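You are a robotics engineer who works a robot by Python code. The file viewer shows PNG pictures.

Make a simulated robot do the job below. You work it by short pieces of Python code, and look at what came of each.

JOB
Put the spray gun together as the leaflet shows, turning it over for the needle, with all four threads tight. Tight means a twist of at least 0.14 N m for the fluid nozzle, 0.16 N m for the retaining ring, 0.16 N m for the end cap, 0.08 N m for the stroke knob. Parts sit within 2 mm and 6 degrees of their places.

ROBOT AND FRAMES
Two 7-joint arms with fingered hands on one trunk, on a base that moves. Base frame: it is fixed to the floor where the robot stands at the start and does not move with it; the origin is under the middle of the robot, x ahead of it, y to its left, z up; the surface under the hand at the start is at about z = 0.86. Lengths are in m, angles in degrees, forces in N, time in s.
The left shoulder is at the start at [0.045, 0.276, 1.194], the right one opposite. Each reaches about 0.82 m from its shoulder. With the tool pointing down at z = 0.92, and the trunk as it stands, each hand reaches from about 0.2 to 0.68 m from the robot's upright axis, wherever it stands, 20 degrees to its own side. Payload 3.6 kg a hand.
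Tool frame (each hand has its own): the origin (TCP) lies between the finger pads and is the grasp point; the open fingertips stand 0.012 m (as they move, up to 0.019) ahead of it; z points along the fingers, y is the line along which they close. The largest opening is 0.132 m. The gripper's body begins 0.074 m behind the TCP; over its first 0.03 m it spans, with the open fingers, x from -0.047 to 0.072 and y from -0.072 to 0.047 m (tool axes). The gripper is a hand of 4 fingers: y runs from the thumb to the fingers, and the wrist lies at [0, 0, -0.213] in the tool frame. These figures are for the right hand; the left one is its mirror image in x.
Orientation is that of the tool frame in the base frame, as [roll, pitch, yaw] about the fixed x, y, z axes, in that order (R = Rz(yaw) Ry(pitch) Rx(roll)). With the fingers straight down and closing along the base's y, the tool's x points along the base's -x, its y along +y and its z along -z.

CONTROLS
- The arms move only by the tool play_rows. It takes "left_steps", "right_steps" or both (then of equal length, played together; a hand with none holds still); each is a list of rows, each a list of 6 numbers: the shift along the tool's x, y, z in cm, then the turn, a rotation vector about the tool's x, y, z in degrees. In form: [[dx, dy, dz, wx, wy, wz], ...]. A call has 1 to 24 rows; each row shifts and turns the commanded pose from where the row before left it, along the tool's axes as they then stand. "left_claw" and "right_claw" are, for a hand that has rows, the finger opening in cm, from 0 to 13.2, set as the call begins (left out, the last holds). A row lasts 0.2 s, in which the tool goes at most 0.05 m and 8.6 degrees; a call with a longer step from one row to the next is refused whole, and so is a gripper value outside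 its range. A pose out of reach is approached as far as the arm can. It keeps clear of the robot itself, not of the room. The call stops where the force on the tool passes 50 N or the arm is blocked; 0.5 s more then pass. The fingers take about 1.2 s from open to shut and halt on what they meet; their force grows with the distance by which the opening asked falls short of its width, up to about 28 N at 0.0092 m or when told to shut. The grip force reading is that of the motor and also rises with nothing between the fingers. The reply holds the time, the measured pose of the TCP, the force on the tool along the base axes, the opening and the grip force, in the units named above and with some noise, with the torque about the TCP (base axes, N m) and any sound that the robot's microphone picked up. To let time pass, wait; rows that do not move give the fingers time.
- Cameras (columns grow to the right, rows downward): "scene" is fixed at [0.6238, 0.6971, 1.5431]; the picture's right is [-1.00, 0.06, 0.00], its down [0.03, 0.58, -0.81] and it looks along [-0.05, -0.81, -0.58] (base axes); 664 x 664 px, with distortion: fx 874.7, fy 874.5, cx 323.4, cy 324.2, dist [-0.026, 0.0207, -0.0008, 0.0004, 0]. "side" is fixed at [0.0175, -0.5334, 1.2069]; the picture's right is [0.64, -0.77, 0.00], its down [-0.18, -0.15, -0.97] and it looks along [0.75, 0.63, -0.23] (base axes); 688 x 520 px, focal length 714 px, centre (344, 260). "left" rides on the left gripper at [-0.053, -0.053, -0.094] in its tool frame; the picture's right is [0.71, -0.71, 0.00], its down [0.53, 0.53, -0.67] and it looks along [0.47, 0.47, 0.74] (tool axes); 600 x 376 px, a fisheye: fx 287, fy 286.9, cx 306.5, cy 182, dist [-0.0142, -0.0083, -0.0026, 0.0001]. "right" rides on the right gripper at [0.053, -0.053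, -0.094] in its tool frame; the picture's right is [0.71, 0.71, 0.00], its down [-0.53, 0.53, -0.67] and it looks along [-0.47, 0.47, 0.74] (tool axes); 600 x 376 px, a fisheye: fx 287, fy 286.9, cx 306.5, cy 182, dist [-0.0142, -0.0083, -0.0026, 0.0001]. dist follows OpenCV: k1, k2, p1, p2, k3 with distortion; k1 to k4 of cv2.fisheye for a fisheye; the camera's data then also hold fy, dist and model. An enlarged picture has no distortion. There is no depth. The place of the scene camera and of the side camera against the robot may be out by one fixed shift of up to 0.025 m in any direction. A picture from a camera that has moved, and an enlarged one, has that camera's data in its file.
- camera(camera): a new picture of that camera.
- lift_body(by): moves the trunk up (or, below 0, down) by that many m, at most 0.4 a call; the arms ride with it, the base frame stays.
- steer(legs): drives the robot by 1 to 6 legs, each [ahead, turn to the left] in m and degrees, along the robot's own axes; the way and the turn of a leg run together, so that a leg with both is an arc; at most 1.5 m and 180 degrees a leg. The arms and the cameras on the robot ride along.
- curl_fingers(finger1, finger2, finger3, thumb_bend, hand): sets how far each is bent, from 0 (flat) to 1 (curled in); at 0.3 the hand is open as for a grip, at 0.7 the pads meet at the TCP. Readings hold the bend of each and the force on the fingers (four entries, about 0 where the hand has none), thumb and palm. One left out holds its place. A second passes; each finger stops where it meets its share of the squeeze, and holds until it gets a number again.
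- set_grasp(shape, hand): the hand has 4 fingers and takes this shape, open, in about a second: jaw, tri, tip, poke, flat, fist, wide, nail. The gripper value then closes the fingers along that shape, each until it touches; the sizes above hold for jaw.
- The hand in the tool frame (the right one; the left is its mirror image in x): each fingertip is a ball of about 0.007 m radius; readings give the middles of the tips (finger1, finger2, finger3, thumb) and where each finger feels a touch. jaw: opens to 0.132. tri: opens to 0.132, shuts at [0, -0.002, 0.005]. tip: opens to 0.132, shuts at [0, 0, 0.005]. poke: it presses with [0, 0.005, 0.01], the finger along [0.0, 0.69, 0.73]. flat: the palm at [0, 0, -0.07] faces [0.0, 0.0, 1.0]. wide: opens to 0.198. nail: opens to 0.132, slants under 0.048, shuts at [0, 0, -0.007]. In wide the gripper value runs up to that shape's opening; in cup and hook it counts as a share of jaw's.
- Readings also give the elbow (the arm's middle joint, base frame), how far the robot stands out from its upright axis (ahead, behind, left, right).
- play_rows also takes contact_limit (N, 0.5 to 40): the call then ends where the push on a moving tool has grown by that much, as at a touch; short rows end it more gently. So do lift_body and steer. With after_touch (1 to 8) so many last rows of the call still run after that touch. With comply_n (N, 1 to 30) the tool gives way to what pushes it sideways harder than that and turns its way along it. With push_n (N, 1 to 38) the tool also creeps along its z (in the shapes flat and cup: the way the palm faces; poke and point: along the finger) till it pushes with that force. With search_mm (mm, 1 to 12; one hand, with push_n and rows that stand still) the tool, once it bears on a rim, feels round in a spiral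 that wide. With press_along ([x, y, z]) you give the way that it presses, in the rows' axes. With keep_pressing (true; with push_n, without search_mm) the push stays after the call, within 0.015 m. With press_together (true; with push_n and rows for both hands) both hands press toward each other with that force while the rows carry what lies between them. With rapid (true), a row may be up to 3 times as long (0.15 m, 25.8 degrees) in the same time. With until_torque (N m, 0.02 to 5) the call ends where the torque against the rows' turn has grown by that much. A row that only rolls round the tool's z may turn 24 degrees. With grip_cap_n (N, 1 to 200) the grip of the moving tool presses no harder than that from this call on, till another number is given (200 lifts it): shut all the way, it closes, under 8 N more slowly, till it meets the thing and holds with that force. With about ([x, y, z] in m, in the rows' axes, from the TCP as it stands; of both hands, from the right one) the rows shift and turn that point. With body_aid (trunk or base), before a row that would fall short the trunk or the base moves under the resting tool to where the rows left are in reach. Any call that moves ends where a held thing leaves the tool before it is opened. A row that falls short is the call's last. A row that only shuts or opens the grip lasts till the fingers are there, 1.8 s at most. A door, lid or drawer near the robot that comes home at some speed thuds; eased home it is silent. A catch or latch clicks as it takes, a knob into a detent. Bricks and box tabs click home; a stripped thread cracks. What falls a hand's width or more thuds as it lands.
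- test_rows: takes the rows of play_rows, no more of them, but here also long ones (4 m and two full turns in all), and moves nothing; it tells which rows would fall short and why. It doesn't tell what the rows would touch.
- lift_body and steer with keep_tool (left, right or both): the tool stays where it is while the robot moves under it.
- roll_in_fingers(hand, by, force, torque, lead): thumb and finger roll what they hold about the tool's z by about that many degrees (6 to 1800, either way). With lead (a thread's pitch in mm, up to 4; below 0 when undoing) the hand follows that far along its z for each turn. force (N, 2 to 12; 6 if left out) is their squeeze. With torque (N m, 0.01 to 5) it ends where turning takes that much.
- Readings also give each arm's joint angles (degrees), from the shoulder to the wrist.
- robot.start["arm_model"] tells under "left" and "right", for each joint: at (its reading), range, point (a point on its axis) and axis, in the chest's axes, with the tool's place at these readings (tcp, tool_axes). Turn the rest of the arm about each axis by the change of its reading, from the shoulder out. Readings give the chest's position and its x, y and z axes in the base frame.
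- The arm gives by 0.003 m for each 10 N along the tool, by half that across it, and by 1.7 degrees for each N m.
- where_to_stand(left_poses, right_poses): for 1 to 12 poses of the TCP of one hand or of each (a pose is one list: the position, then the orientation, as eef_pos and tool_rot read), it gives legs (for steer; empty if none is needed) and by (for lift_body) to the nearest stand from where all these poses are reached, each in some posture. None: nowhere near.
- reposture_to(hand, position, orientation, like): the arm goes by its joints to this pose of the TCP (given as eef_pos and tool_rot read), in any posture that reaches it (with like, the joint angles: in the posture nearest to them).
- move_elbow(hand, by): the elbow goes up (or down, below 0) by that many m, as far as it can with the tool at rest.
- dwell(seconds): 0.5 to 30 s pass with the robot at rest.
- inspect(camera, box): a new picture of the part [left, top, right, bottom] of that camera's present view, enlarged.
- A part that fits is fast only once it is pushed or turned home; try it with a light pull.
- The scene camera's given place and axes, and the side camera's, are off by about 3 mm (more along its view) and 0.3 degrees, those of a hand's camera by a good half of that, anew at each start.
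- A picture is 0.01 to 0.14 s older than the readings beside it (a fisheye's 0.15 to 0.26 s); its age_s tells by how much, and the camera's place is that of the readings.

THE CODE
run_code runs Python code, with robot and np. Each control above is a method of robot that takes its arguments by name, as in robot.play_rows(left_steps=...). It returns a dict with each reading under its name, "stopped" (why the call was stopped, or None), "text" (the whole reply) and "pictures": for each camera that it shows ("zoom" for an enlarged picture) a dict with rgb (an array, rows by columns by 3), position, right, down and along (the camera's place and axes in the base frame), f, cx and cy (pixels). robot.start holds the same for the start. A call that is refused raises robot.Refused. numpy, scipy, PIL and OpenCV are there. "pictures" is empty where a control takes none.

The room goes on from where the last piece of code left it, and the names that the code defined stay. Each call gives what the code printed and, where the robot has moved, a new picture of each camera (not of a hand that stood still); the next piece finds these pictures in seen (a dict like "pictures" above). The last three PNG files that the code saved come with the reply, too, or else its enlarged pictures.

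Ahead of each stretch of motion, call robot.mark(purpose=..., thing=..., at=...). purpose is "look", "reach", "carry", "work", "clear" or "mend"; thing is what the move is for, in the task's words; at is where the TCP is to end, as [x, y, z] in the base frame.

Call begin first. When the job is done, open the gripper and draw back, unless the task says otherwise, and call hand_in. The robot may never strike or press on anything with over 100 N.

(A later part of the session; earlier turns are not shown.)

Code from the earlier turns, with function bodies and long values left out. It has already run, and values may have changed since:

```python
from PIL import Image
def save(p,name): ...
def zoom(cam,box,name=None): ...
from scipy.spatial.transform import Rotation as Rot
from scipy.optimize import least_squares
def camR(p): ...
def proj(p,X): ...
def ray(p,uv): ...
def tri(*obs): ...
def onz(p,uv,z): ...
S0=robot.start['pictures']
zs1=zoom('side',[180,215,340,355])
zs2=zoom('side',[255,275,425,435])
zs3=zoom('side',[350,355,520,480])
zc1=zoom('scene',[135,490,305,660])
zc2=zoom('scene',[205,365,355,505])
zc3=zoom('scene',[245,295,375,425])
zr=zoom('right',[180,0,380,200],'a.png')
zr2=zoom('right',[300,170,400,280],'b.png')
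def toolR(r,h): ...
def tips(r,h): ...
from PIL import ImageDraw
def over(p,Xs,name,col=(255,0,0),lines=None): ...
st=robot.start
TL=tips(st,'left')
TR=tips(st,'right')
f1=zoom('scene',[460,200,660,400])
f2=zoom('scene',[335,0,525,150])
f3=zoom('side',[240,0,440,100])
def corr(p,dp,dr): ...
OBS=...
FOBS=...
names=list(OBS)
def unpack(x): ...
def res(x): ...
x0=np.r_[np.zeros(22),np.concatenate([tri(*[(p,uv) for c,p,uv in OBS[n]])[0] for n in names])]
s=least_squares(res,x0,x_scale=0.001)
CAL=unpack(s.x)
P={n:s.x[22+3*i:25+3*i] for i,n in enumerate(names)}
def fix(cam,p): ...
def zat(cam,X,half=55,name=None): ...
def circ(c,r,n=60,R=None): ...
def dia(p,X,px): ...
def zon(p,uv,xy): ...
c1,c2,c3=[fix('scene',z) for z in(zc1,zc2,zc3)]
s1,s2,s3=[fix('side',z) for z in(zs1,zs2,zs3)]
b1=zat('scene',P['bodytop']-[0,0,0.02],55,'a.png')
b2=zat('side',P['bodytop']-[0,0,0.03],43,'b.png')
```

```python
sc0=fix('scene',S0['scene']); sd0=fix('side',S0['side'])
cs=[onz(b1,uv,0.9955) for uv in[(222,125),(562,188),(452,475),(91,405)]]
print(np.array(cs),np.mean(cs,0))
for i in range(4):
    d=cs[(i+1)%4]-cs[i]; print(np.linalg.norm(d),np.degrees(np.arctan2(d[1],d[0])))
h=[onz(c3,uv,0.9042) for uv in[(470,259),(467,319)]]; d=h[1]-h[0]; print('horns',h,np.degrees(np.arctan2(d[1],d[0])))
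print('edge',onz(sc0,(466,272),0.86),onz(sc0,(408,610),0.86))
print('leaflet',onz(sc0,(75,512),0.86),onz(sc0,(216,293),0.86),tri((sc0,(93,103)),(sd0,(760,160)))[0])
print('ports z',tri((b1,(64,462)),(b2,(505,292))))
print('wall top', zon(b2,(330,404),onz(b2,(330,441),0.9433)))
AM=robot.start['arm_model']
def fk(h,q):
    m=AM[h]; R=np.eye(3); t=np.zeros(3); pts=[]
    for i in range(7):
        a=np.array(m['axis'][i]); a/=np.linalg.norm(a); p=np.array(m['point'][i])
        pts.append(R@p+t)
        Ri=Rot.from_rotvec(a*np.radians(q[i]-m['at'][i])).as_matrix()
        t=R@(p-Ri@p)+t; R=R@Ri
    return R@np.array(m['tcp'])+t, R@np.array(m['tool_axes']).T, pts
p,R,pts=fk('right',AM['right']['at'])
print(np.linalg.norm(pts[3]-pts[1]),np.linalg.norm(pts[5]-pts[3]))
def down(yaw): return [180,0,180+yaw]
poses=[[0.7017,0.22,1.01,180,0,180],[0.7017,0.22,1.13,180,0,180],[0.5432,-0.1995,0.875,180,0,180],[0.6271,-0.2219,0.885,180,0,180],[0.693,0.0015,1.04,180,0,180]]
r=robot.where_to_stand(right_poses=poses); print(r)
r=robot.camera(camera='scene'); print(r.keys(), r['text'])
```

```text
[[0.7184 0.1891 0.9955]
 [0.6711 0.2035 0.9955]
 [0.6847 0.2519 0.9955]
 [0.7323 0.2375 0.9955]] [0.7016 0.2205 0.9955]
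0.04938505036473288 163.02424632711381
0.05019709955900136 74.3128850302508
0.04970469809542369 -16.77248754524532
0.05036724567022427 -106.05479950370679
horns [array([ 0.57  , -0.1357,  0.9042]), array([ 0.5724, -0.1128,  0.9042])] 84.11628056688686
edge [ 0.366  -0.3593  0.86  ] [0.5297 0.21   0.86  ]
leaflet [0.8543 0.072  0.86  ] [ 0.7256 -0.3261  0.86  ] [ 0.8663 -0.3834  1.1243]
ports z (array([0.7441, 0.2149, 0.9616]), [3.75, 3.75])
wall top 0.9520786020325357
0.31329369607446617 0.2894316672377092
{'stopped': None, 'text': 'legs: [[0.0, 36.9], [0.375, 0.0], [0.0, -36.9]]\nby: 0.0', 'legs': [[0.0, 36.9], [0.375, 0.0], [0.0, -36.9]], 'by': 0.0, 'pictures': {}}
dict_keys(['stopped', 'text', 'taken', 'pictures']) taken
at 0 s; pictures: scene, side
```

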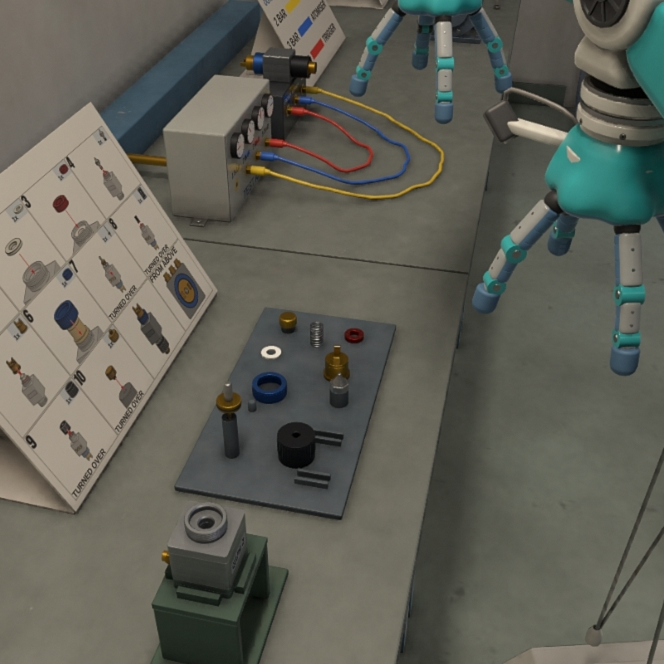

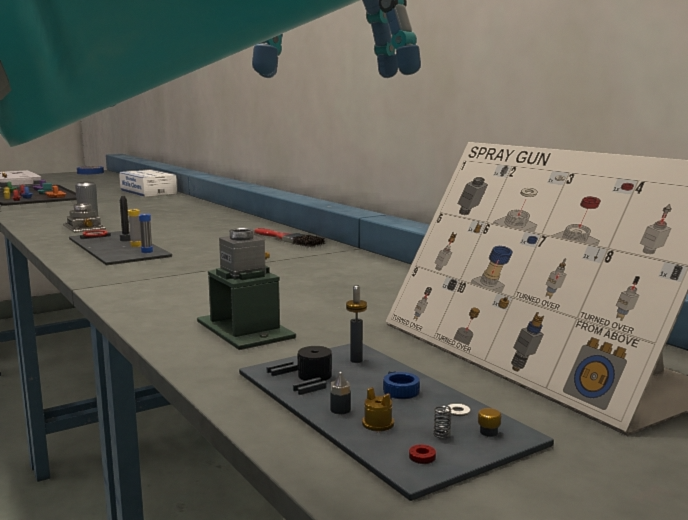

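```python
for i in range(3):
    p=robot.camera(camera='right')['pictures']['right']; print(p['position'],p['right'],p['along'])
from scipy.spatial.transform import Slerp
def Rdown(yaw): return Rot.from_euler('xyz',[180,0,180+yaw],degrees=True).as_matrix()
def rows_from(poses):
    rows=[]
    for (p0,R0),(p1,R1) in zip(poses[:-1],poses[1:]):
        rows.append([float(v) for v in np.r_[R0.T@(p1-p0)*100,np.degrees(Rot.from_matrix(R0.T@R1).as_rotvec())]])
    return rows
def curve(pts,rad=0.05):
    pts=[np.asarray(p,float) for p in pts]; out=[pts[0]]
    for a,b,c in zip(pts[:-2],pts[1:-1],pts[2:]):
        la,lc=np.linalg.norm(a-b),np.linalg.norm(c-b)
        A=b+(a-b)/la*min(rad,la*0.5); C=b+(c-b)/lc*min(rad,lc*0.5)
        out+=[(1-t)**2*A+2*t*(1-t)*b+t*t*C for t in np.linspace(0,1,15)]
    out.append(pts[-1]); out=np.array(out)
    s=np.r_[0,np.cumsum(np.linalg.norm(np.diff(out,axis=0),axis=1)+1e-9)]
    return out,s
def ease(n):
    v=np.minimum(1,np.minimum((np.arange(n)+0.8)/2.2,(n-np.arange(n)-0.4)/2.6)); return np.r_[0,np.cumsum(v)]/v.sum()
def plan(p0,R0,pts,R1=None,rv=None,rad=0.05,vmax=0.042,wmax=8.3,n=None,span=(0,1)):
    """poses along a rounded path; the turn (to R1, or the tool-frame rotation vector rv) is spread over span"""
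    out,s=curve([p0]+list(pts),rad)
    if rv is None: rv=np.zeros(3) if R1 is None else np.degrees(Rot.from_matrix(R0.T@R1).as_rotvec())
    rv=np.asarray(rv,float)
    for m in ([n] if n else range(1,200)):
        u=ease(m); ps=np.c_[[np.interp(u*s[-1],s,out[:,i]) for i in range(3)]].T
        w=np.clip((u-span[0])/(span[1]-span[0]),0,1)
        if n or (np.diff(u).max()*s[-1]<=vmax and np.diff(w).max()*np.linalg.norm(rv)<=wmax): break
    return [(ps[i],R0@Rot.from_rotvec(np.radians(rv*w[i])).as_matrix()) for i in range(len(u))]
LAST=dict(robot.start)
def pose(h,r=None):
    r=r or LAST; return np.array(r[h+'_eef_pos'],float),toolR(r,h)
def rep(r,h='right'):
    global LAST
    if h+'_eef_pos' in r: LAST={**LAST,**r}
    print('t',r.get('clock'),'stop',r['stopped'],'| pos',r[h+'_eef_pos'],'rot',r[h+'_tool_rot'],'F',r[h+'_wrist_force'],'T',r[h+'_wrist_torque'],'w',r[h+'_gripper_width'],'g',r[h+'_grasp_force'],'q',r[h+'_joint angles'])
    return r
p,R=pose('left'); rowsL=rows_from(plan(p,R,[[0.24,0.32,1.07]],R1=Rdown(0)))
print(len(rowsL),robot.test_rows(left_steps=rowsL)['text'])
print('table joint left',onz(sd0,(72,294),0.86))
```

```text
[ 0.423  -0.2005  1.316 ] [-0.7056  0.7086  0.    ] [ 0.4731  0.4712 -0.7445]
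[ 0.423  -0.2005  1.316 ] [-0.7056  0.7086  0.    ] [ 0.4731  0.4712 -0.7445]
[ 0.423  -0.2005  1.316 ] [-0.7056  0.7086  0.    ] [ 0.4731  0.4712 -0.7445]
8 left hand would fall short: row 7, 8 (row 7: joint 4, 6 at its end (1 is at the shoulder); short by 0.008 m and 0.0 degrees; another posture of the arm reaches the last pose; with body_aid the robot looks for a place from which the rows are in reach)
left fingertips at the last pose, as now bent (base frame): [[0.313, 0.32, 1.066], [0.24, 0.393, 1.066], [0.167, 0.32, 1.065], [0.24, 0.247, 1.066]]
table joint left [0.6358 0.5874 0.86  ]
at 0 s; pictures: scene, side
```

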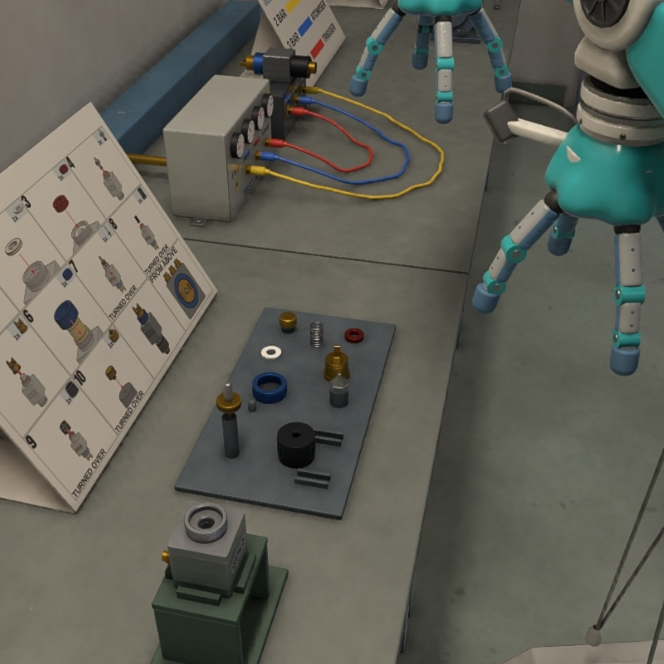

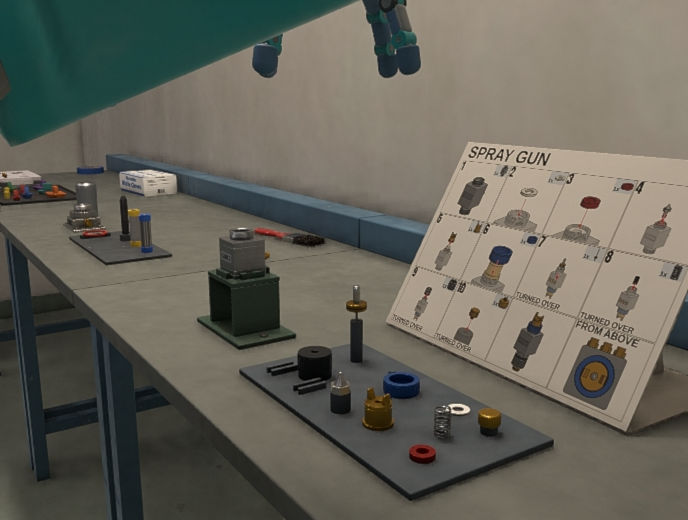

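```python
p,R=pose('left'); rowsL=rows_from(plan(p,R,[[0.28,0.36,1.05]],R1=Rdown(0)))
t=robot.test_rows(left_steps=rowsL)['text']; print(t)
if 'short' not in t.split('\n')[0] or 'no row' in t:
    robot.mark(purpose='clear',thing='room for the spray gun body',at=[0.28,0.36,1.05])
    rep(robot.play_rows(left_steps=rowsL),'left')
    robot.mark(purpose='reach',thing='white gasket',at=[0.7375,0.071,1.2227])
    r=robot.steer(legs=[[0.07,50],[0.213,0],[0.07,-50]]); rep(r); print(r['text'])
```

```text
every row is in reach
left fingertips at the last pose, as now bent (base frame): [[0.353, 0.36, 1.046], [0.28, 0.433, 1.046], [0.207, 0.36, 1.046], [0.28, 0.287, 1.046]]
t 3.0 stop None | pos [0.2793, 0.3586, 1.0531] rot [-180.0, -0.1, 180.0] F [-0.3, 0.7, 0.0] T [0.02, -0.01, 0.03] w 0.1319 g 0.0 q [71.2, 104.7, -57.1, 139.9, -70.3, 85.1, -36.4]
t 9.7 stop None | pos [0.7392, 0.1006, 1.2212] rot [180.0, -0.1, -178.6] F [-0.1, 0.3, -0.4] T [0.02, 0.0, 0.02] w 0.1322 g 0.1 q [103.9, 43.2, -57.2, 76.0, 104.2, -115.2, -29.0]
clock: 9.7
left_eef_pos: [0.5286, 0.6027, 1.052]
left_tool_rot: [-180.0, -0.1, -178.5]
left_wrist_force: [0.0, -0.3, 0.2]
left_wrist_torque: [0.03, 0.01, -0.01]
left_gripper_width: 0.1319
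left_grasp_force: 0.1
left_shape: jaw
left_bend: [0.3, 0.3, 0.3, 0.3]
left_finger forces: [0.0, 0.1, 0.0, 0.0, 0.0, 0.0]
left_fingertips: [[-0.0726, 0.0002, 0.0046], [0.0001, 0.0734, 0.005], [0.0727, -0.0001, 0.0049], [0.0001, -0.0727, 0.0048]]
left_joint angles: [71.1, 104.8, -57.0, 139.9, -70.3, 85.1, -36.4]
left_elbow: [0.3292, 0.8125, 1.2807]
right_eef_pos: [0.7392, 0.1006, 1.2212]
right_tool_rot: [180.0, -0.1, -178.6]
right_wrist_force: [-0.1, 0.3, -0.4]
right_wrist_torque: [0.02, 0.0, 0.02]
right_gripper_width: 0.1322
right_grasp_force: 0.1
right_shape: jaw
right_bend: [0.3, 0.3, 0.3, 0.3]
right_finger forces: [0.0, 0.0, 0.1, 0.1, 0.1, 0.0]
right_fingertips: [[0.0726, -0.0006, 0.0043], [-0.0003, 0.0724, 0.0055], [-0.0721, -0.0008, 0.0048], [-0.0002, -0.0729, 0.0051]]
right_joint angles: [103.9, 43.2, -57.2, 76.0, 104.2, -115.2, -29.0]
right_elbow: [0.5944, -0.1126, 1.3094]
trunk travel left (down, up): [-0.451, 0.225]
robot x, y, heading: [0.261, 0.2367, 1.7]
stands out: [0.556, 0.26, 0.649, 0.433]
chest position: [0.2654, 0.2365, 1.1747]
chest axes: [[0.9994, 0.0275, -0.021], [-0.0275, 0.9996, -0.0001], [0.021, 0.0006, 0.9998]]
at 10 s; pictures: scene, right, left, side
```

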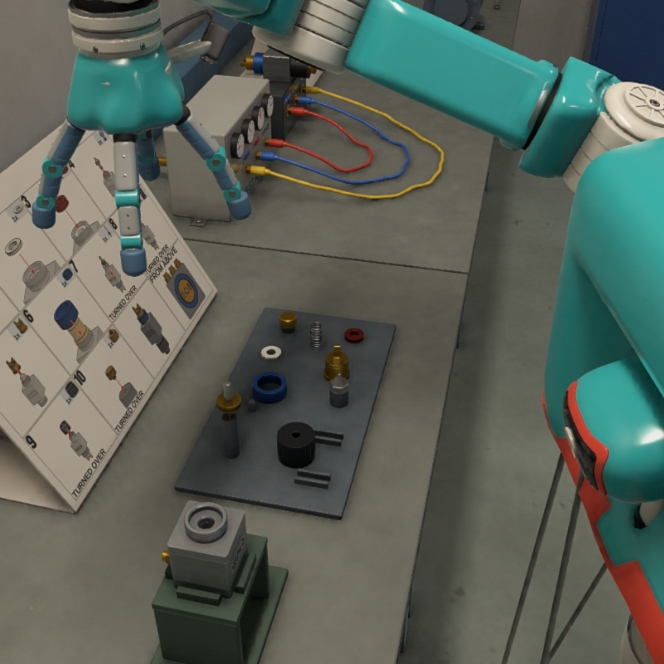

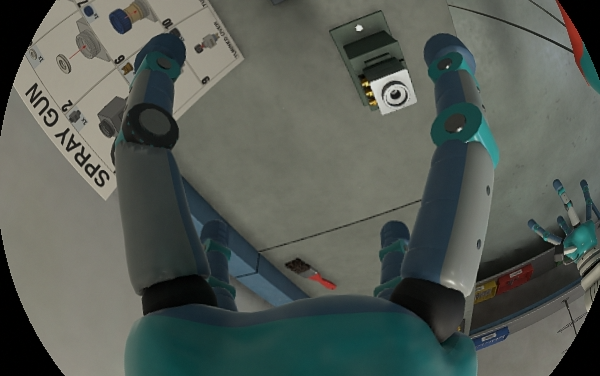

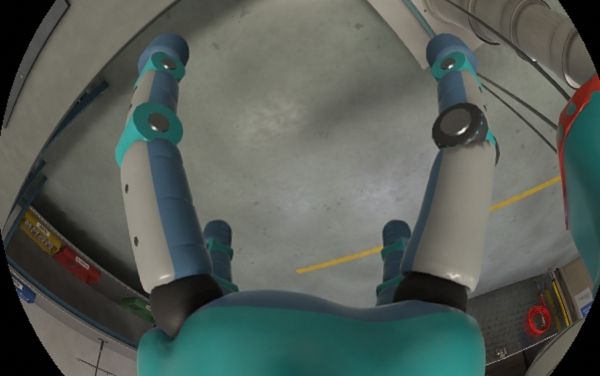

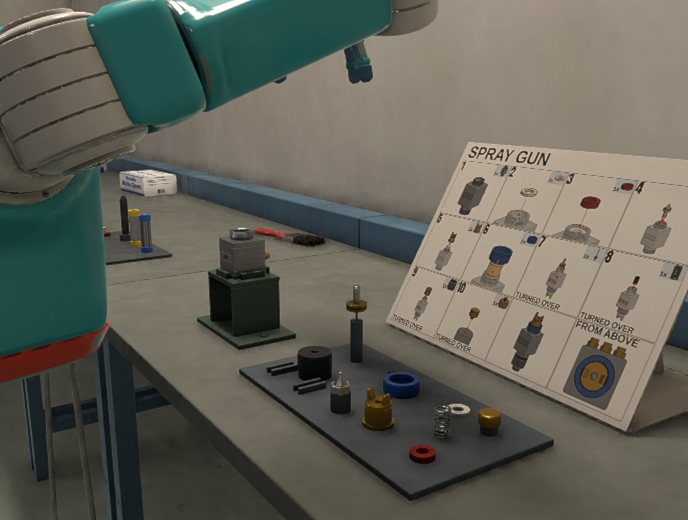

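```python
r1=r
zr3=zoom('right',[355,55,425,125],'a.png')
f4=fix('scene',zoom('scene',[20,130,270,290])); over(f4,tips(r1,'right'),'b.png')
print(proj(zr3,P['bodytop']))
for rr in (robot.start,r1):
    pc=rr['pictures']['right'] if 'right' in rr['pictures'] else seen['right']
    p,R=pose('right',rr); print(R.T@(pc['position']-p), camR(pc)@R)
```

```text
[[324.3209 345.6043]]
[ 0.0542 -0.0514 -0.0934] [[ 0.7068  0.7074 -0.0013]
 [-0.5278  0.5262 -0.6668]
 [-0.471   0.472   0.7453]]
[ 0.0531 -0.0508 -0.0949] [[ 0.7071  0.7071  0.0002]
 [-0.5257  0.5259 -0.6686]
 [-0.4729  0.4726  0.7436]]
at 10 s; pictures: a.png, b.png
```

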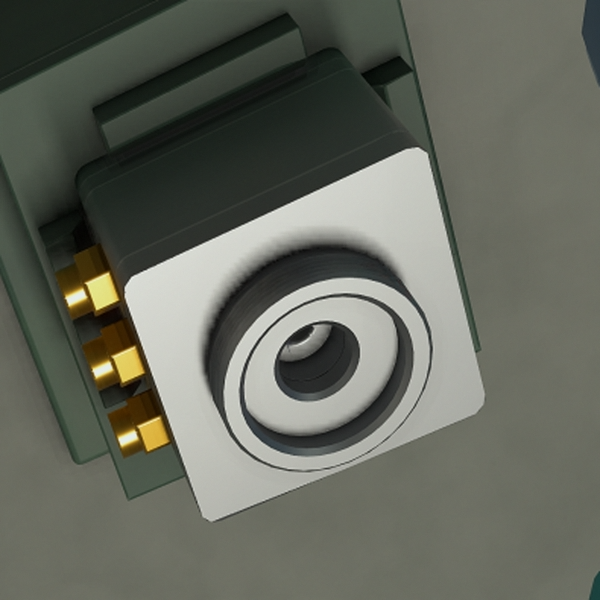

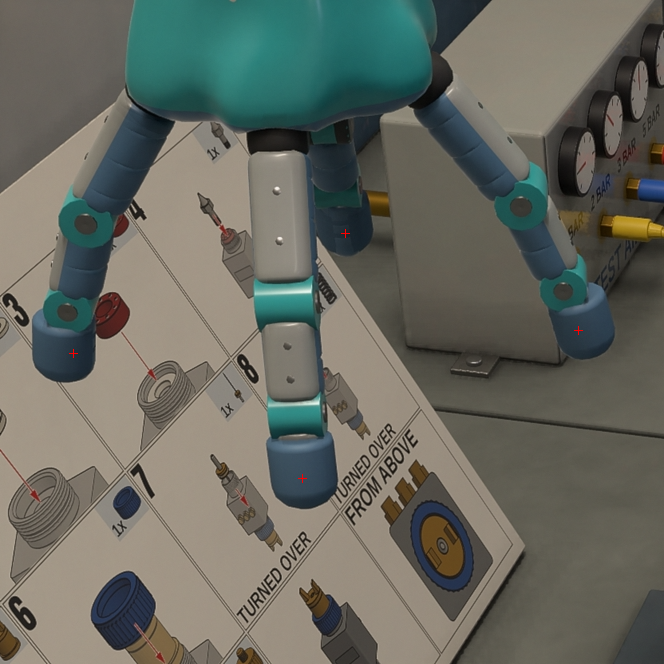

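```python
HIST=[]
def rep(r,h='right'):
    global LAST
    if h+'_eef_pos' in r: LAST={**LAST,**r}
    HIST.append((h,{k:v for k,v in r.items() if k!='pictures'},{k:{a:b for a,b in v.items() if a!='rgb'} for k,v in r['pictures'].items()}))
    print('t',r.get('clock'),'stop',r['stopped'],'| pos',r[h+'_eef_pos'],'rot',r[h+'_tool_rot'],'F',r[h+'_wrist_force'],'T',r[h+'_wrist_torque'],'w',r[h+'_gripper_width'],'g',r[h+'_grasp_force'],'q',r[h+'_joint angles'])
    return r
def go(h,poses,claw=None,test=True,**kw):
    rows=rows_from(poses); out=None
    k=int(np.ceil(len(rows)/24)); m=int(np.ceil(len(rows)/k))
    for i in range(0,len(rows),m):
        a={h+'_steps':rows[i:i+m]}
        if test:
            t=robot.test_rows(**a)['text']
            if not t.startswith('every row'): raise RuntimeError(t)
        if claw is not None: a[h+'_claw']=claw
        out=rep(robot.play_rows(**a,**kw),h)
        if out['stopped']: break
    return out
tgt=np.array([0.650,-0.173,0.945])
robot.mark(purpose='reach',thing='white gasket',at=list(tgt))
r=rep(robot.set_grasp(shape='nail',hand='right')); print(r['right_fingertips'],r['right_bend'])
p,R=pose('right')
r=go('right',plan(p,R,[[0.66,-0.15,1.05],tgt],R1=Rdown(40),rad=0.08),claw=3.5); print(r['text'])
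r2=r
```

```text
t 10.6 stop None | pos [0.7402, 0.1017, 1.2203] rot [-180.0, -0.1, -178.3] F [1.4, -0.4, -0.4] T [0.0, 0.01, -0.01] w 0.1323 g 0.1 q [103.7, 43.4, -57.1, 76.4, 104.2, -115.1, -28.9]
[[0.0926, 0.0001, -0.007], [-0.0003, 0.0724, 0.0055], [-0.0936, -0.0001, -0.0067], [-0.0002, -0.0729, 0.0051]] [0.09, 0.3, 0.09, 0.26]
t 14.3 stop None | pos [0.6471, -0.1721, 0.9481] rot [179.9, -0.1, -140.2] F [-0.1, -0.5, 0.2] T [-0.02, -0.01, 0.03] w 0.0346 g 0.1 q [67.0, 93.0, -74.7, 117.3, 94.5, -74.3, -89.3]
clock: 14.3
left_eef_pos: [0.5294, 0.6031, 1.0519]
left_tool_rot: [180.0, -0.1, -178.4]
left_wrist_force: [0.7, 0.6, 0.5]
left_wrist_torque: [0.03, -0.02, 0.02]
left_gripper_width: 0.1319
left_grasp_force: 0.1
left_shape: jaw
left_bend: [0.3, 0.3, 0.3, 0.3]
left_finger forces: [0.0, 0.0, 0.0, 0.0, 0.0, 0.1]
left_fingertips: [[-0.0726, 0.0002, 0.0046], [0.0001, 0.0734, 0.005], [0.0727, -0.0001, 0.0049], [0.0001, -0.0727, 0.0048]]
left_joint angles: [71.1, 104.7, -57.0, 140.0, -70.3, 85.1, -36.3]
left_elbow: [0.3286, 0.8089, 1.2802]
right_eef_pos: [0.6471, -0.1721, 0.9481]
right_tool_rot: [179.9, -0.1, -140.2]
right_wrist_force: [-0.1, -0.5, 0.2]
right_wrist_torque: [-0.02, -0.01, 0.03]
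right_gripper_width: 0.0346
right_grasp_force: 0.1
right_shape: nail
right_bend: [0.05, 0.64, 0.08, 0.53]
right_finger forces: [0.1, 0.1, 0.0, 0.0, 0.0, 0.0]
right_fingertips: [[0.0959, -0.0001, -0.0093], [0.0007, 0.0237, -0.007], [-0.0936, -0.0001, -0.0067], [-0.0001, -0.0241, -0.0079]]
right_joint angles: [67.0, 93.0, -74.7, 117.3, 94.5, -74.3, -89.3]
right_elbow: [0.4169, -0.3292, 1.2399]
right joints allow a turn about the tool's z of: [260.0, -80.0]
trunk travel left (down, up): [-0.451, 0.225]
robot x, y, heading: [0.261, 0.2367, 1.7]
stands out: [0.462, 0.26, 0.649, 0.645]
chest position: [0.2636, 0.2366, 1.1735]
chest axes: [[0.9994, 0.0274, -0.0213], [-0.0274, 0.9996, 0.0], [0.0213, 0.0006, 0.9998]]
at 14 s; pictures: scene, right, side
```

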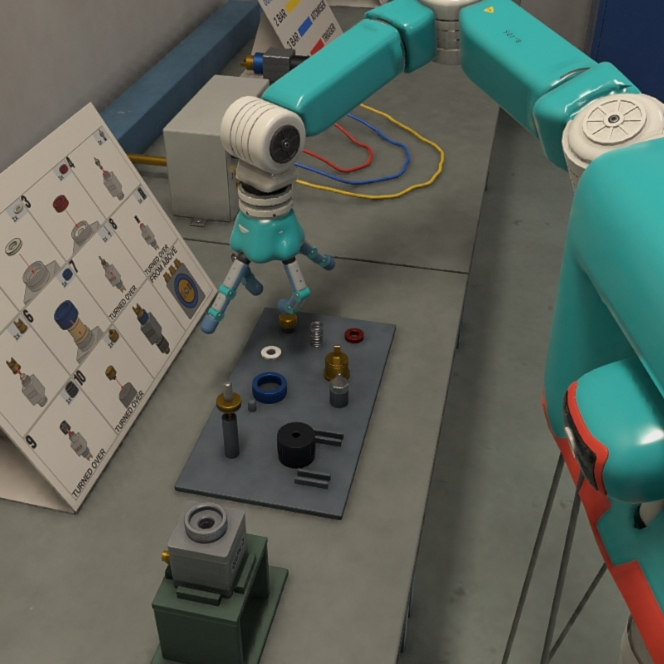

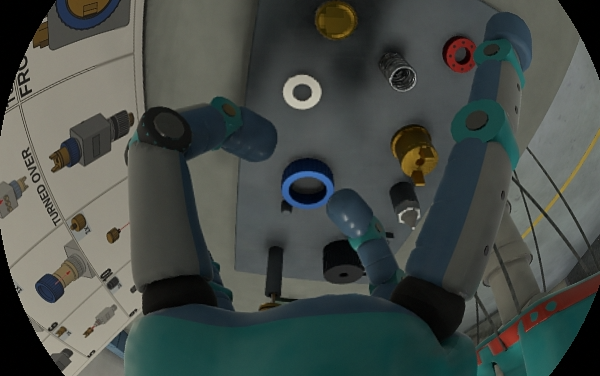

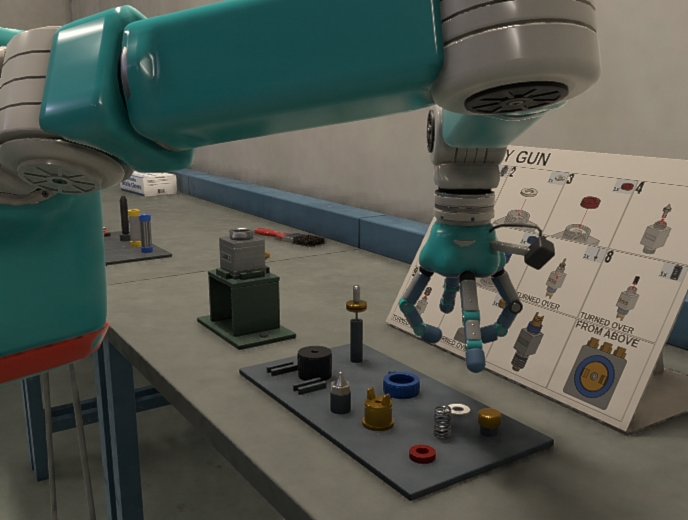

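```python
pc=r2['pictures']['right']; p,R=pose('right',r2); print(R.T@(pc['position']-p), camR(pc)@R, pc['position'])
h1=zoom('right',[262,0,372,125],'a.png'); h2=zoom('right',[365,25,485,110],'b.png'); h3=zoom('right',[270,115,450,240],'c.png')
for z,ns in((h1,['washer','knobtop']),(h2,['springtop','baffle']),(h3,['ringtop','aircaptop','nozzletip'])):
    for n in ns: print(n,proj(z,P[n]))
```

```text
Traceback (most recent call last):
  File "code15", line 2, in <module>
    pc=r2['pictures']['right']; p,R=pose('right',r2); print(R.T@(pc['position']-p), camR(pc)@R, pc['position'])
       ~~~~~~~~~~~~~~^^^^^^^^^
KeyError: 'right'
at 14 s; pictures: none, as the robot has not moved
```

```python
f5=zoom('scene',[190,225,350,385]); f6=zoom('side',[385,270,545,390])
T2=tips(r2,'right')
over(fix('scene',f5),T2,'a.png'); over(fix('side',f6),T2,'b.png'); print(proj(fix('scene',f5),T2),proj(fix('side',f6),T2))
h4=zoom('right',[215,95,395,255]); over(h4,T2,'c.png'); print(proj(h4,T2))
```

```text
[[576.7261 166.1938]
 [391.9733 326.6559]
 [ 75.9996 425.4795]
 [282.1912 258.2162]] [[386.8    415.1256]
 [219.4258 275.4798]
 [266.6829 161.3329]
 [418.5487 271.1044]]
[[1202.954  -370.0725]
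 [ 432.7424  379.1506]
 [ -61.1015  572.7563]
 [ 164.7635  182.826 ]]
at 14 s; pictures: a.png, b.png, c.png
```

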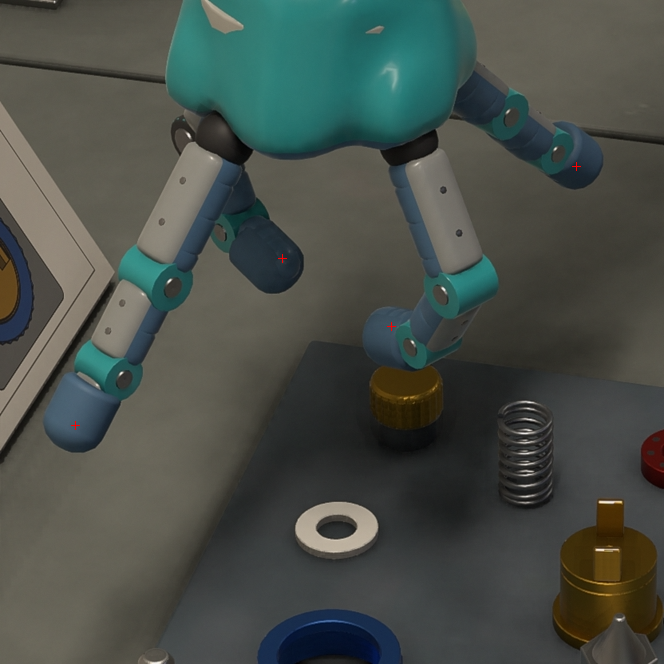

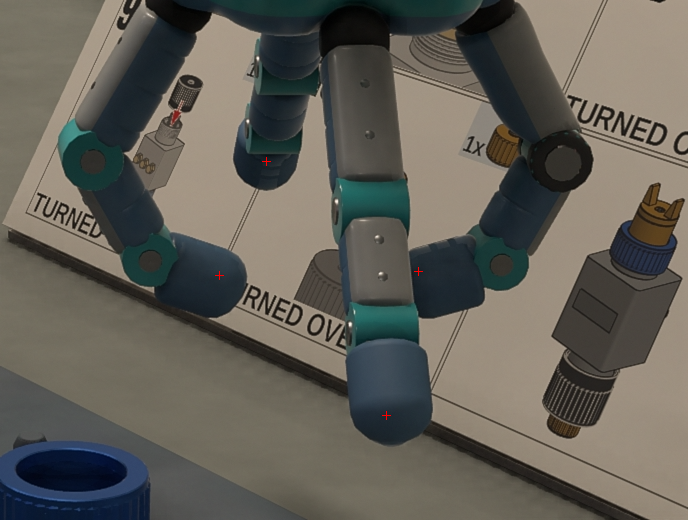

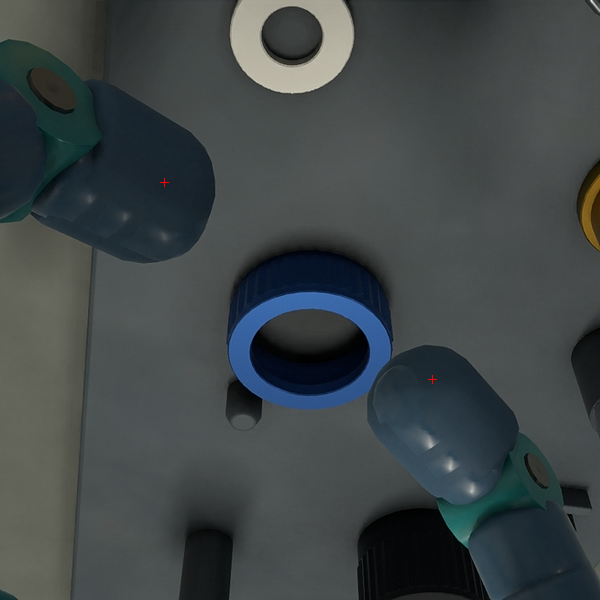

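```python
pc=robot.camera(camera='right')['pictures']['right']; p,R=pose('right',r2); print(R.T@(pc['position']-p), camR(pc)@R, pc['position'])
h1=zoom('right',[262,0,372,125],'a.png'); h2=zoom('right',[365,25,485,110],'b.png'); h3=zoom('right',[270,115,450,240],'c.png')
for z,ns in((h1,['washer','knobtop']),(h2,['springtop','baffle']),(h3,['ringtop','aircaptop','nozzletip'])):
    for n in ns: print(n,proj(z,P[n]))
```

```text
[ 0.0516 -0.053  -0.0956] [[ 0.7085  0.7057 -0.0001]
 [-0.5243  0.5263 -0.6694]
 [-0.4724  0.4743  0.7429]] [ 0.6416 -0.2459  1.0437]
washer [[238.0103 445.9846]]
knobtop [[384.4174  99.8587]]
springtop [[159.3581 374.0993]]
baffle [[441.5032 235.9527]]
ringtop [[121.784 329.922]]
aircaptop [[483.9079 235.1905]]
nozzletip [[462.8064 448.7463]]
at 14 s; pictures: a.png, b.png, c.png
```

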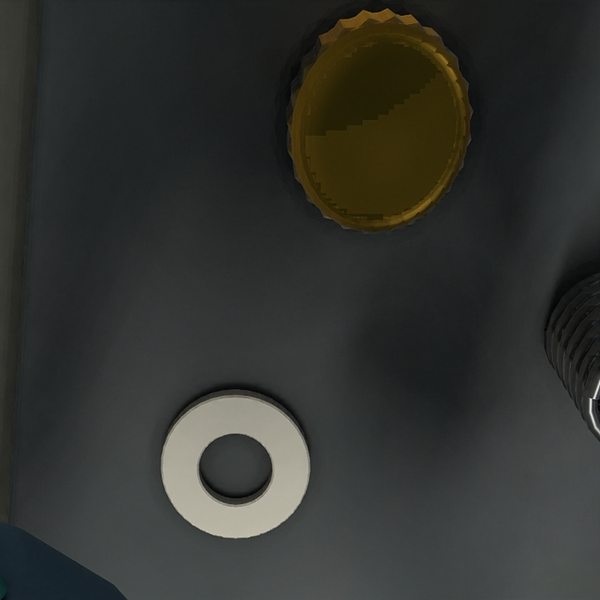

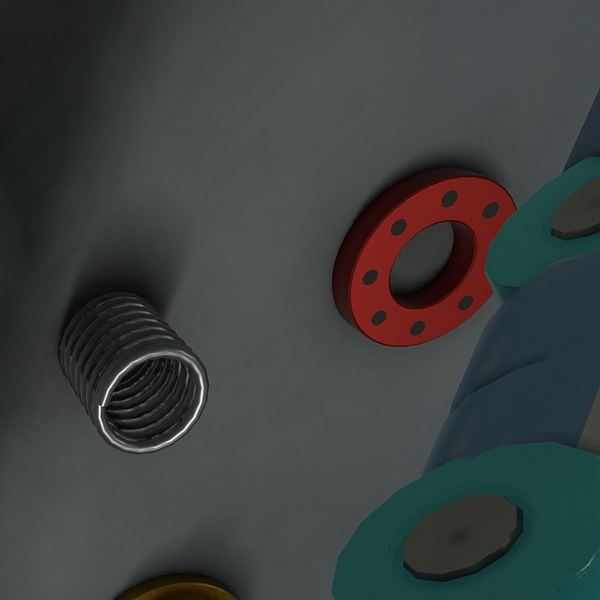

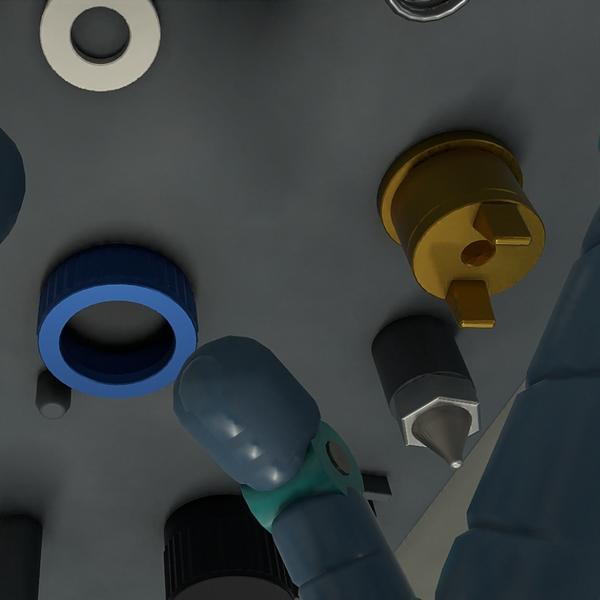

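```python
MOUNT={'right':np.array([0.05303,-0.05303,-0.094]),'left':np.array([-0.05303,-0.05303,-0.094])}
a_=0.4724;c_=np.sqrt(1-2*a_*a_);s_=np.sqrt(.5)
MR={'right':np.array([[s_,s_,0],np.cross([-a_,a_,c_],[s_,s_,0]),[-a_,a_,c_]]),'left':np.array([[s_,-s_,0],np.cross([a_,a_,c_],[s_,-s_,0]),[a_,a_,c_]])}
def tcp_of(pc,h='right'):
    R=camR(pc).T@MR[h]; return np.asarray(pc['position'])-R@MOUNT[h],R
def cpose(h='right'):
    return tcp_of(robot.camera(camera=h)['pictures'][h],h)
def eul(R): return Rot.from_matrix(R).as_euler('xyz',degrees=True)
for z in(zr,zr3,h1): p,R=tcp_of(z); print(p,eul(R))
OBS['washer'].append(('right',h1,(236,467.5))); OBS['knobtop'].append(('right',h1,(381,130)))
OBS['springtop'].append(('right',h2,(153,403))); OBS['baffle'].append(('right',h2,(433,264)))
OBS['ringtop'].append(('right',h3,(117,341))); OBS['aircaptop'].append(('right',h3,(478,253))); OBS['nozzletip'].append(('right',h3,(456,464)))
OBS['bodytop'].append(('right',zr3,(328,374)))
def tipsc(r,pc,h='right'):
    p,R=tcp_of(pc,h); return p+np.asarray(r[h+'_fingertips'])@R.T
TL=tipsc(robot.start,S0['left'],'left');TR=tipsc(robot.start,S0['right']);T1=tipsc(r1,zr3);T2=tipsc(r2,h1)
f4r=zoom('scene',[20,130,270,290])
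FOBS=[('scene',f1,TL[0],(84,335)),('scene',f1,TL[1],(545,534)),('scene',f1,TL[3],(325,150)),
('scene',f2,TR[0],(588,366)),('scene',f2,TR[1],(379,471)),('scene',f2,TR[2],(79,379)),('scene',f2,TR[3],(296,287)),
('side',f3,TR[0],(85,216)),('side',f3,TR[2],(507,234)),('side',f3,TR[3],(581,218)),
('scene',f4r,T1[0],(584,328)),('scene',f4r,T1[1],(303,475)),('scene',f4r,T1[2],(64,350)),('scene',f4r,T1[3],(347,230)),
('scene',f5,T2[0],(574,158)),('scene',f5,T2[1],(393,337)),('scene',f5,T2[2],(77,420)),('scene',f5,T2[3],(274,262)),
('side',f6,T2[0],(390,403)),('side',f6,T2[1],(213,283)),('side',f6,T2[2],(266,158))]
def corrh(p,dp,dr,h='right'):
    _,R=tcp_of(p,h); return corr(p,R@dp,R@dr)
def cc(c,p,C): return corrh(p,*C[c],c) if c in('right','left') else corr(p,*C[c])
def res(x):
    C=unpack(x); out=[x[0:3]/0.02,x[3:6]/0.003,x[6:9]/0.004,x[9:12]/0.003,x[12:15]/0.004,x[15:18]/0.002,x[18:21]/0.003,[(x[21]-0.001)/0.001]]
    for i,n in enumerate(names):
        X=x[22+3*i:25+3*i]
        for c,p,uv in OBS[n]: out.append((proj(cc(c,p,C),X)[0]-uv)/1.2)
    for c,p,X,uv in FOBS: out.append((proj(cc(c,p,C),X+[0,0,x[21]])[0]-uv)/5)
    return np.concatenate(out)
def bundle():
    global CAL,P,names
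    names=list(OBS)
    x0=np.r_[np.zeros(22),np.concatenate([tri(*[(p,uv) for c,p,uv in OBS[n]])[0] for n in names])]
    s=least_squares(res,x0,x_scale=0.001); CAL=unpack(s.x); print(CAL,s.x[21]); print(np.round(s.fun,1))
    P={n:s.x[22+3*i:25+3*i] for i,n in enumerate(names)}
    for n in names: print(n,P[n])
def fix(cam,p): return cc(cam,p,CAL) if cam in CAL else p
bundle()
```

```text
[ 0.4761 -0.1476  1.222 ] [-179.9815   -0.022   179.8788]
[0.7391 0.1028 1.2222] [ 179.981    -0.0631 -178.6026]
[ 0.648  -0.171   0.9498] [ 179.8226   -0.0272 -140.0862]
{'scene': (array([ 0.0141,  0.0019, -0.0074]), array([-0.0001, -0.0031, -0.0038])), 'side': (array([ 0.0182,  0.0011, -0.0101]), array([ 0.0025, -0.004 ,  0.0035])), 'right': (array([ 0.0022, -0.0014,  0.    ]), array([ 0.0007, -0.0067, -0.0055]))} 0.001025174553836744
[ 0.8  0.1 -0.4 -0.6  0.1  0.4 -0.  -0.8 -0.9  0.7 -0.1 -0.5  0.6 -1.   0.9  1.1 -0.7  0.   0.2 -2.2 -1.8  0.  -0.8 -0.3 -0.2  0.3  0.6  1.  -0.6 -0.6  0.3
  0.4  0.4  0.1 -0.3  1.3 -0.1  0.  -0.2 -0.1  0.5 -0.3 -0.1 -0.1  0.7 -0.6  0.8  0.9 -0.7 -0.6  0.1  1.1 -0.2 -0.5  0.1  0.9  0.2  0.6 -0.  -0.3  0.2  0.2
  0.2 -0.5 -0.2 -0.1  0.4  1.  -0.7 -0.6 -0.7  0.5  0.5  0.4  0.4 -0.  -0.3  0.5  0.1  0.3  0.4  0.1 -0.3 -1.1  0.3  1.2 -1.4  0.1  0.2 -0.5 -0.2 -0.6  0.
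 -0.1  0.8 -1.2 -0.5 -0.3  0.2  0.   0.3  0.   0.  -0.   0.   0.   0.1 -0.4 -0.1  0.   0.3 -0.5 -0.5 -0.1 -0.5 -0.1  0.9 -0.3 -1.  -0.5  0.6 -0.2 -0.5 -0.4
  0.1  0.2  1.9 -0.2  0.5  0.3  0.4  0.2 -0.   0.9 -1.1  1.1 -1.   0.  -0.1  0.3  1.3  0.5 -0.6  0.4  0.   0.9 -0.6 -2.7 -0.8  0.7  1.  -1.2  0.   1.2  1.5
 -2.3  0.1  0.3]
bodytop [0.7027 0.2214 1.0099]
needletop [0.6936 0.0025 0.9675]
endcaptop [0.6257 0.011  0.9001]
nozzletip [ 0.5725 -0.0741  0.9119]
ringtop [ 0.6529 -0.096   0.8853]
washer [ 0.6504 -0.1717  0.8725]
knobtop [ 0.6277 -0.2211  0.8906]
baffle [ 0.5441 -0.1984  0.8762]
springtop [ 0.5921 -0.1887  0.8981]
aircaptop [ 0.5719 -0.1253  0.8945]
bolt [0.6843 0.1601 0.8736]
st_fr [0.6561 0.1893 0.9458]
st_fl [0.6814 0.2736 0.9458]
st_br [0.7248 0.1692 0.946 ]
at 14 s; pictures: 054_zoom.png
```

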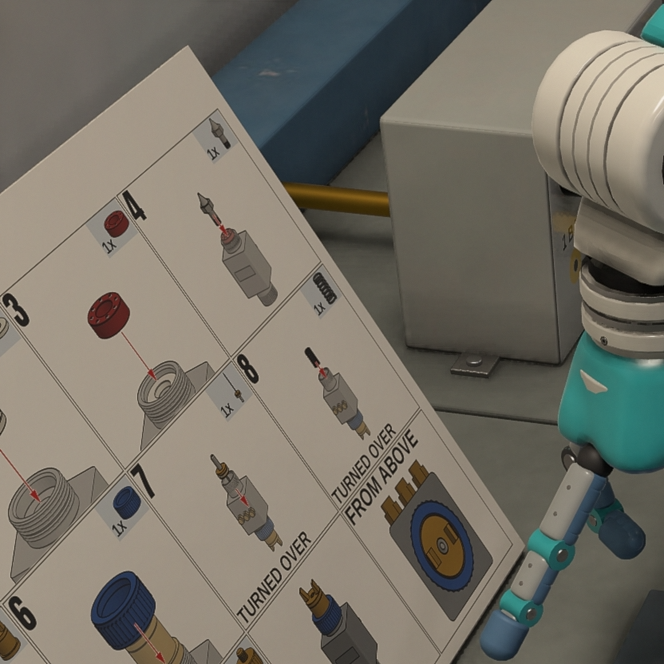

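```python
ZT=0.8697
p,R=cpose()
tgt=np.r_[P['washer'][:2],ZT+0.006]
robot.mark(purpose='reach',thing='white gasket',at=[*tgt[:2],ZT+0.001])
r=go('right',plan(p,R,[[*tgt[:2],0.92],tgt],R1=Rdown(40),rad=0.02,vmax=0.02))
p,R=cpose(); print(p,eul(R))
h=zoom('right',[235,105,385,235],'a.png'); zat('side',P['washer']+[0,0,0.01],55,'b.png'); zat('scene',P['washer'],55,'c.png')
print(r['right_fingertips'])
```

```text
t 15.9 stop None | pos [0.6501, -0.1736, 0.8744] rot [-180.0, 0.3, -140.1] F [0.2, 0.6, 0.3] T [-0.01, -0.02, 0.01] w 0.0346 g 0.0 q [62.5, 87.8, -81.5, 114.0, 86.8, -65.1, -87.7]
[ 0.6507 -0.1728  0.8737] [-179.9088    0.1851 -140.1787]
[[0.0959, -0.0001, -0.0093], [0.0007, 0.0237, -0.007], [-0.0911, 0.0005, -0.0069], [-0.0001, -0.0241, -0.0079]]
at 16 s; pictures: scene, right, side, a.png, b.png, c.png
```

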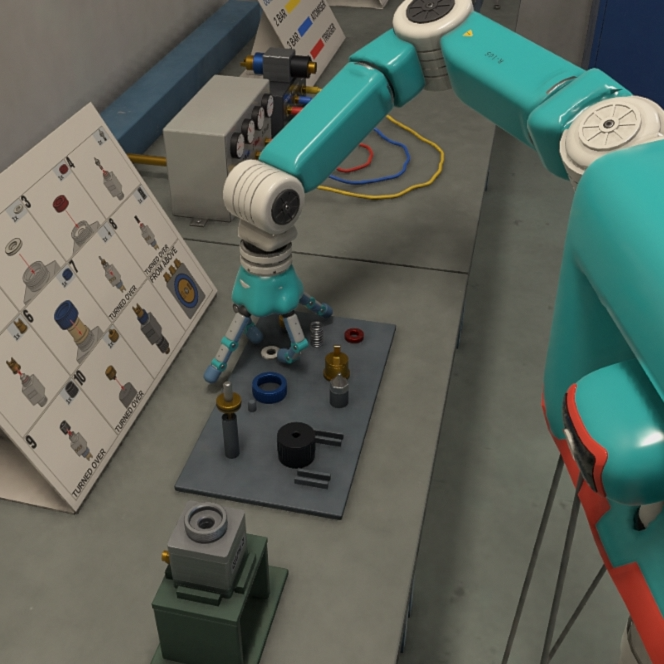

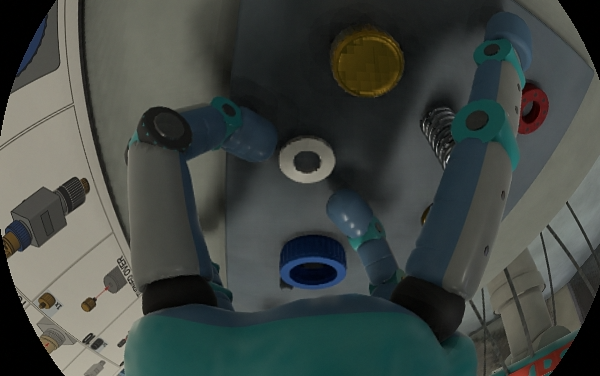

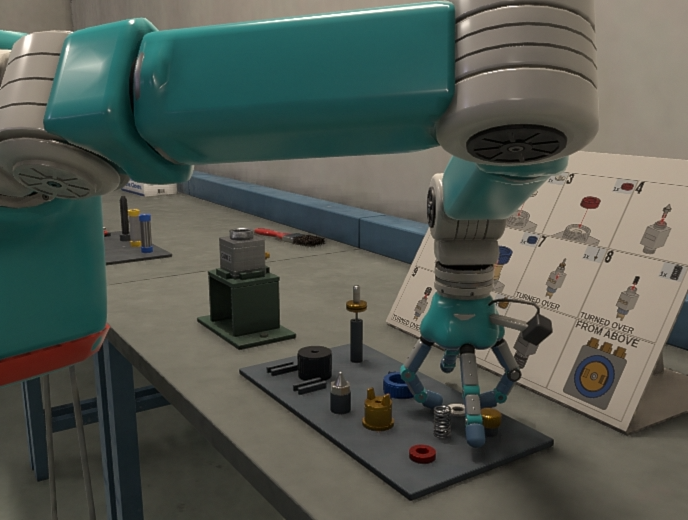

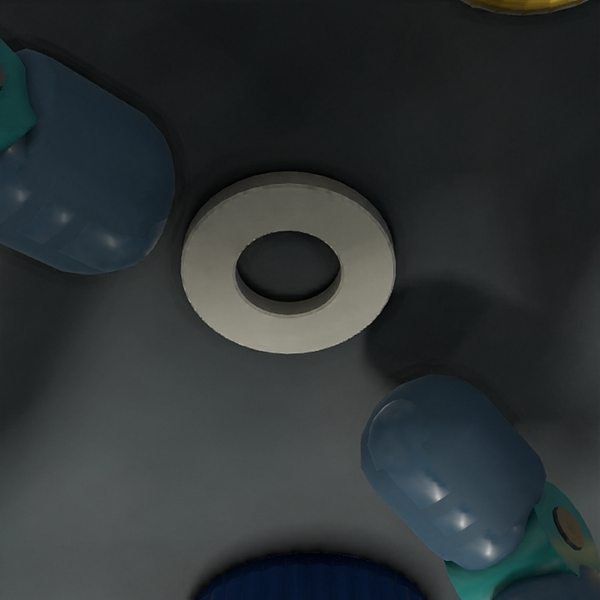

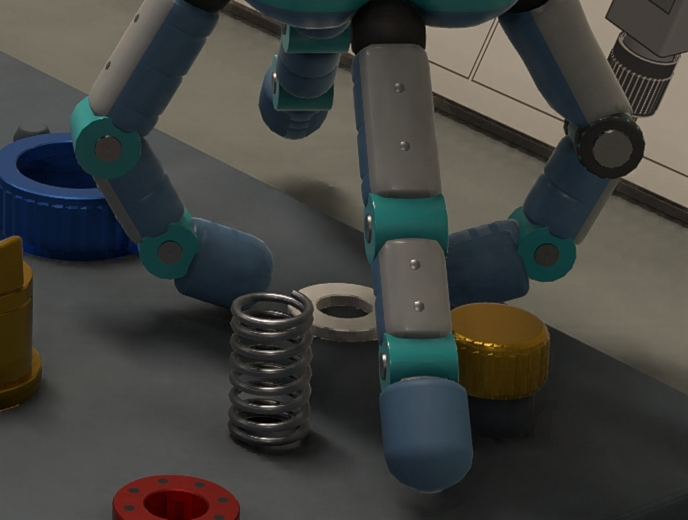

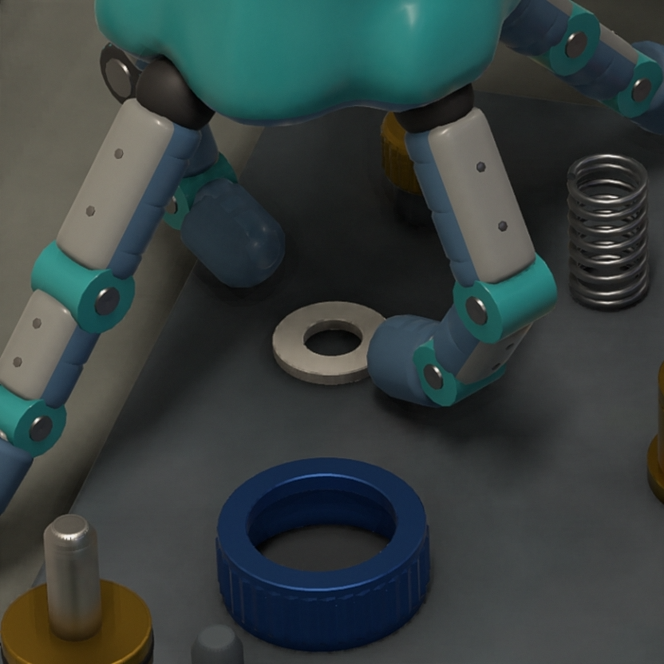

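```python
X=onz(fix('right',h),(288,271),P['washer'][2]); print(X, R.T@(X-p))
OBS['washer'].append(('right',h,(288,271)))
d=R.T@(X-p)
robot.mark(purpose='reach',thing='white gasket',at=[*X[:2],ZT+0.001])
r=rep(robot.play_rows(right_steps=[[d[0]*100,d[1]*100,0,0,0,0]]+[[0]*6]*3,push_n=3)); print(r['right_fingertips'],r['right_finger forces']); print(cpose()[0])
r=rep(robot.play_rows(right_steps=[[0]*6],right_claw=0,push_n=3,grip_cap_n=5)); print(r['text']); print(cpose()[0])
h=zoom('right',[235,105,385,235],'a.png'); zat('side',P['washer']+[0,0,0.01],55,'b.png'); zat('scene',P['washer'],55,'c.png');
```

```text
[ 0.6497 -0.1758  0.8725] [ 0.0027 -0.0016  0.0012]
t 17.1 stop None | pos [0.6494, -0.1776, 0.8693] rot [-180.0, 0.3, -140.1] F [0.8, 0.2, 0.0] T [0.0, 0.01, 0.0] w 0.0346 g 0.2 q [61.9, 87.9, -81.7, 113.7, 86.5, -64.4, -88.2]
[[0.0959, -0.0001, -0.0093], [0.0007, 0.0237, -0.007], [-0.0911, 0.0005, -0.0069], [-0.0001, -0.0241, -0.0079]] [0.1, 0.0, 0.0, 0.0, 0.0, 0.1]
[ 0.6502 -0.1758  0.8688]
t 18.6 stop None | pos [0.6495, -0.1777, 0.8693] rot [-180.0, 0.2, -140.1] F [-1.7, -0.6, 2.8] T [-0.09, 0.12, -0.03] w 0.0175 g 4.7 q [61.9, 87.8, -81.6, 113.5, 86.6, -64.6, -88.2]
clock: 18.6
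left_eef_pos: [0.5293, 0.6031, 1.0519]
left_tool_rot: [180.0, -0.1, -178.4]
left_wrist_force: [-0.1, 0.4, 0.3]
left_wrist_torque: [-0.02, 0.0, 0.01]
left_gripper_width: 0.1319
left_grasp_force: 0.1
left_shape: jaw
left_bend: [0.3, 0.3, 0.3, 0.3]
left_finger forces: [0.0, 0.0, 0.0, 0.1, 0.0, 0.0]
left_fingertips: [[-0.0726, 0.0002, 0.0046], [0.0001, 0.0734, 0.005], [0.0727, -0.0001, 0.0049], [0.0001, -0.0727, 0.0048]]
left_joint angles: [71.3, 104.8, -56.8, 139.9, -70.0, 85.4, -36.4]
left_elbow: [0.3306, 0.8108, 1.2782]
right_eef_pos: [0.6495, -0.1777, 0.8693]
right_tool_rot: [-180.0, 0.2, -140.1]
right_wrist_force: [-1.7, -0.6, 2.8]
right_wrist_torque: [-0.09, 0.12, -0.03]
right_gripper_width: 0.0175
right_grasp_force: 4.7
right_shape: nail
right_bend: [0.12, 0.71, 0.14, 0.57]
right_finger forces: [1.6, 5.7, 0.0, 0.0, 5.5, 0.0]
right_fingertips: [[0.0897, 0.0001, -0.0039], [-0.0001, 0.0152, -0.0049], [-0.0882, 0.0002, -0.0029], [-0.0001, -0.0168, -0.0055]]
right_touch: [[0.0905, -0.0002, 0.001], [-0.0021, 0.011, -0.0004], -, [-0.0039, -0.0142, -0.0001]]
right_joint angles: [61.9, 87.8, -81.6, 113.5, 86.6, -64.6, -88.2]
right_elbow: [0.4335, -0.3265, 1.209]
right joints allow a turn about the tool's z of: [260.0, -80.0]
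trunk travel left (down, up): [-0.451, 0.225]
robot x, y, heading: [0.261, 0.2367, 1.7]
stands out: [0.46, 0.256, 0.649, 0.642]
chest position: [0.2634, 0.2359, 1.1715]
chest axes: [[0.9994, 0.0273, -0.0216], [-0.0273, 0.9996, -0.0001], [0.0216, 0.0007, 0.9998]]
[ 0.6503 -0.1759  0.8688]
at 19 s; pictures: scene, right, side, a.png, b.png, c.png
```

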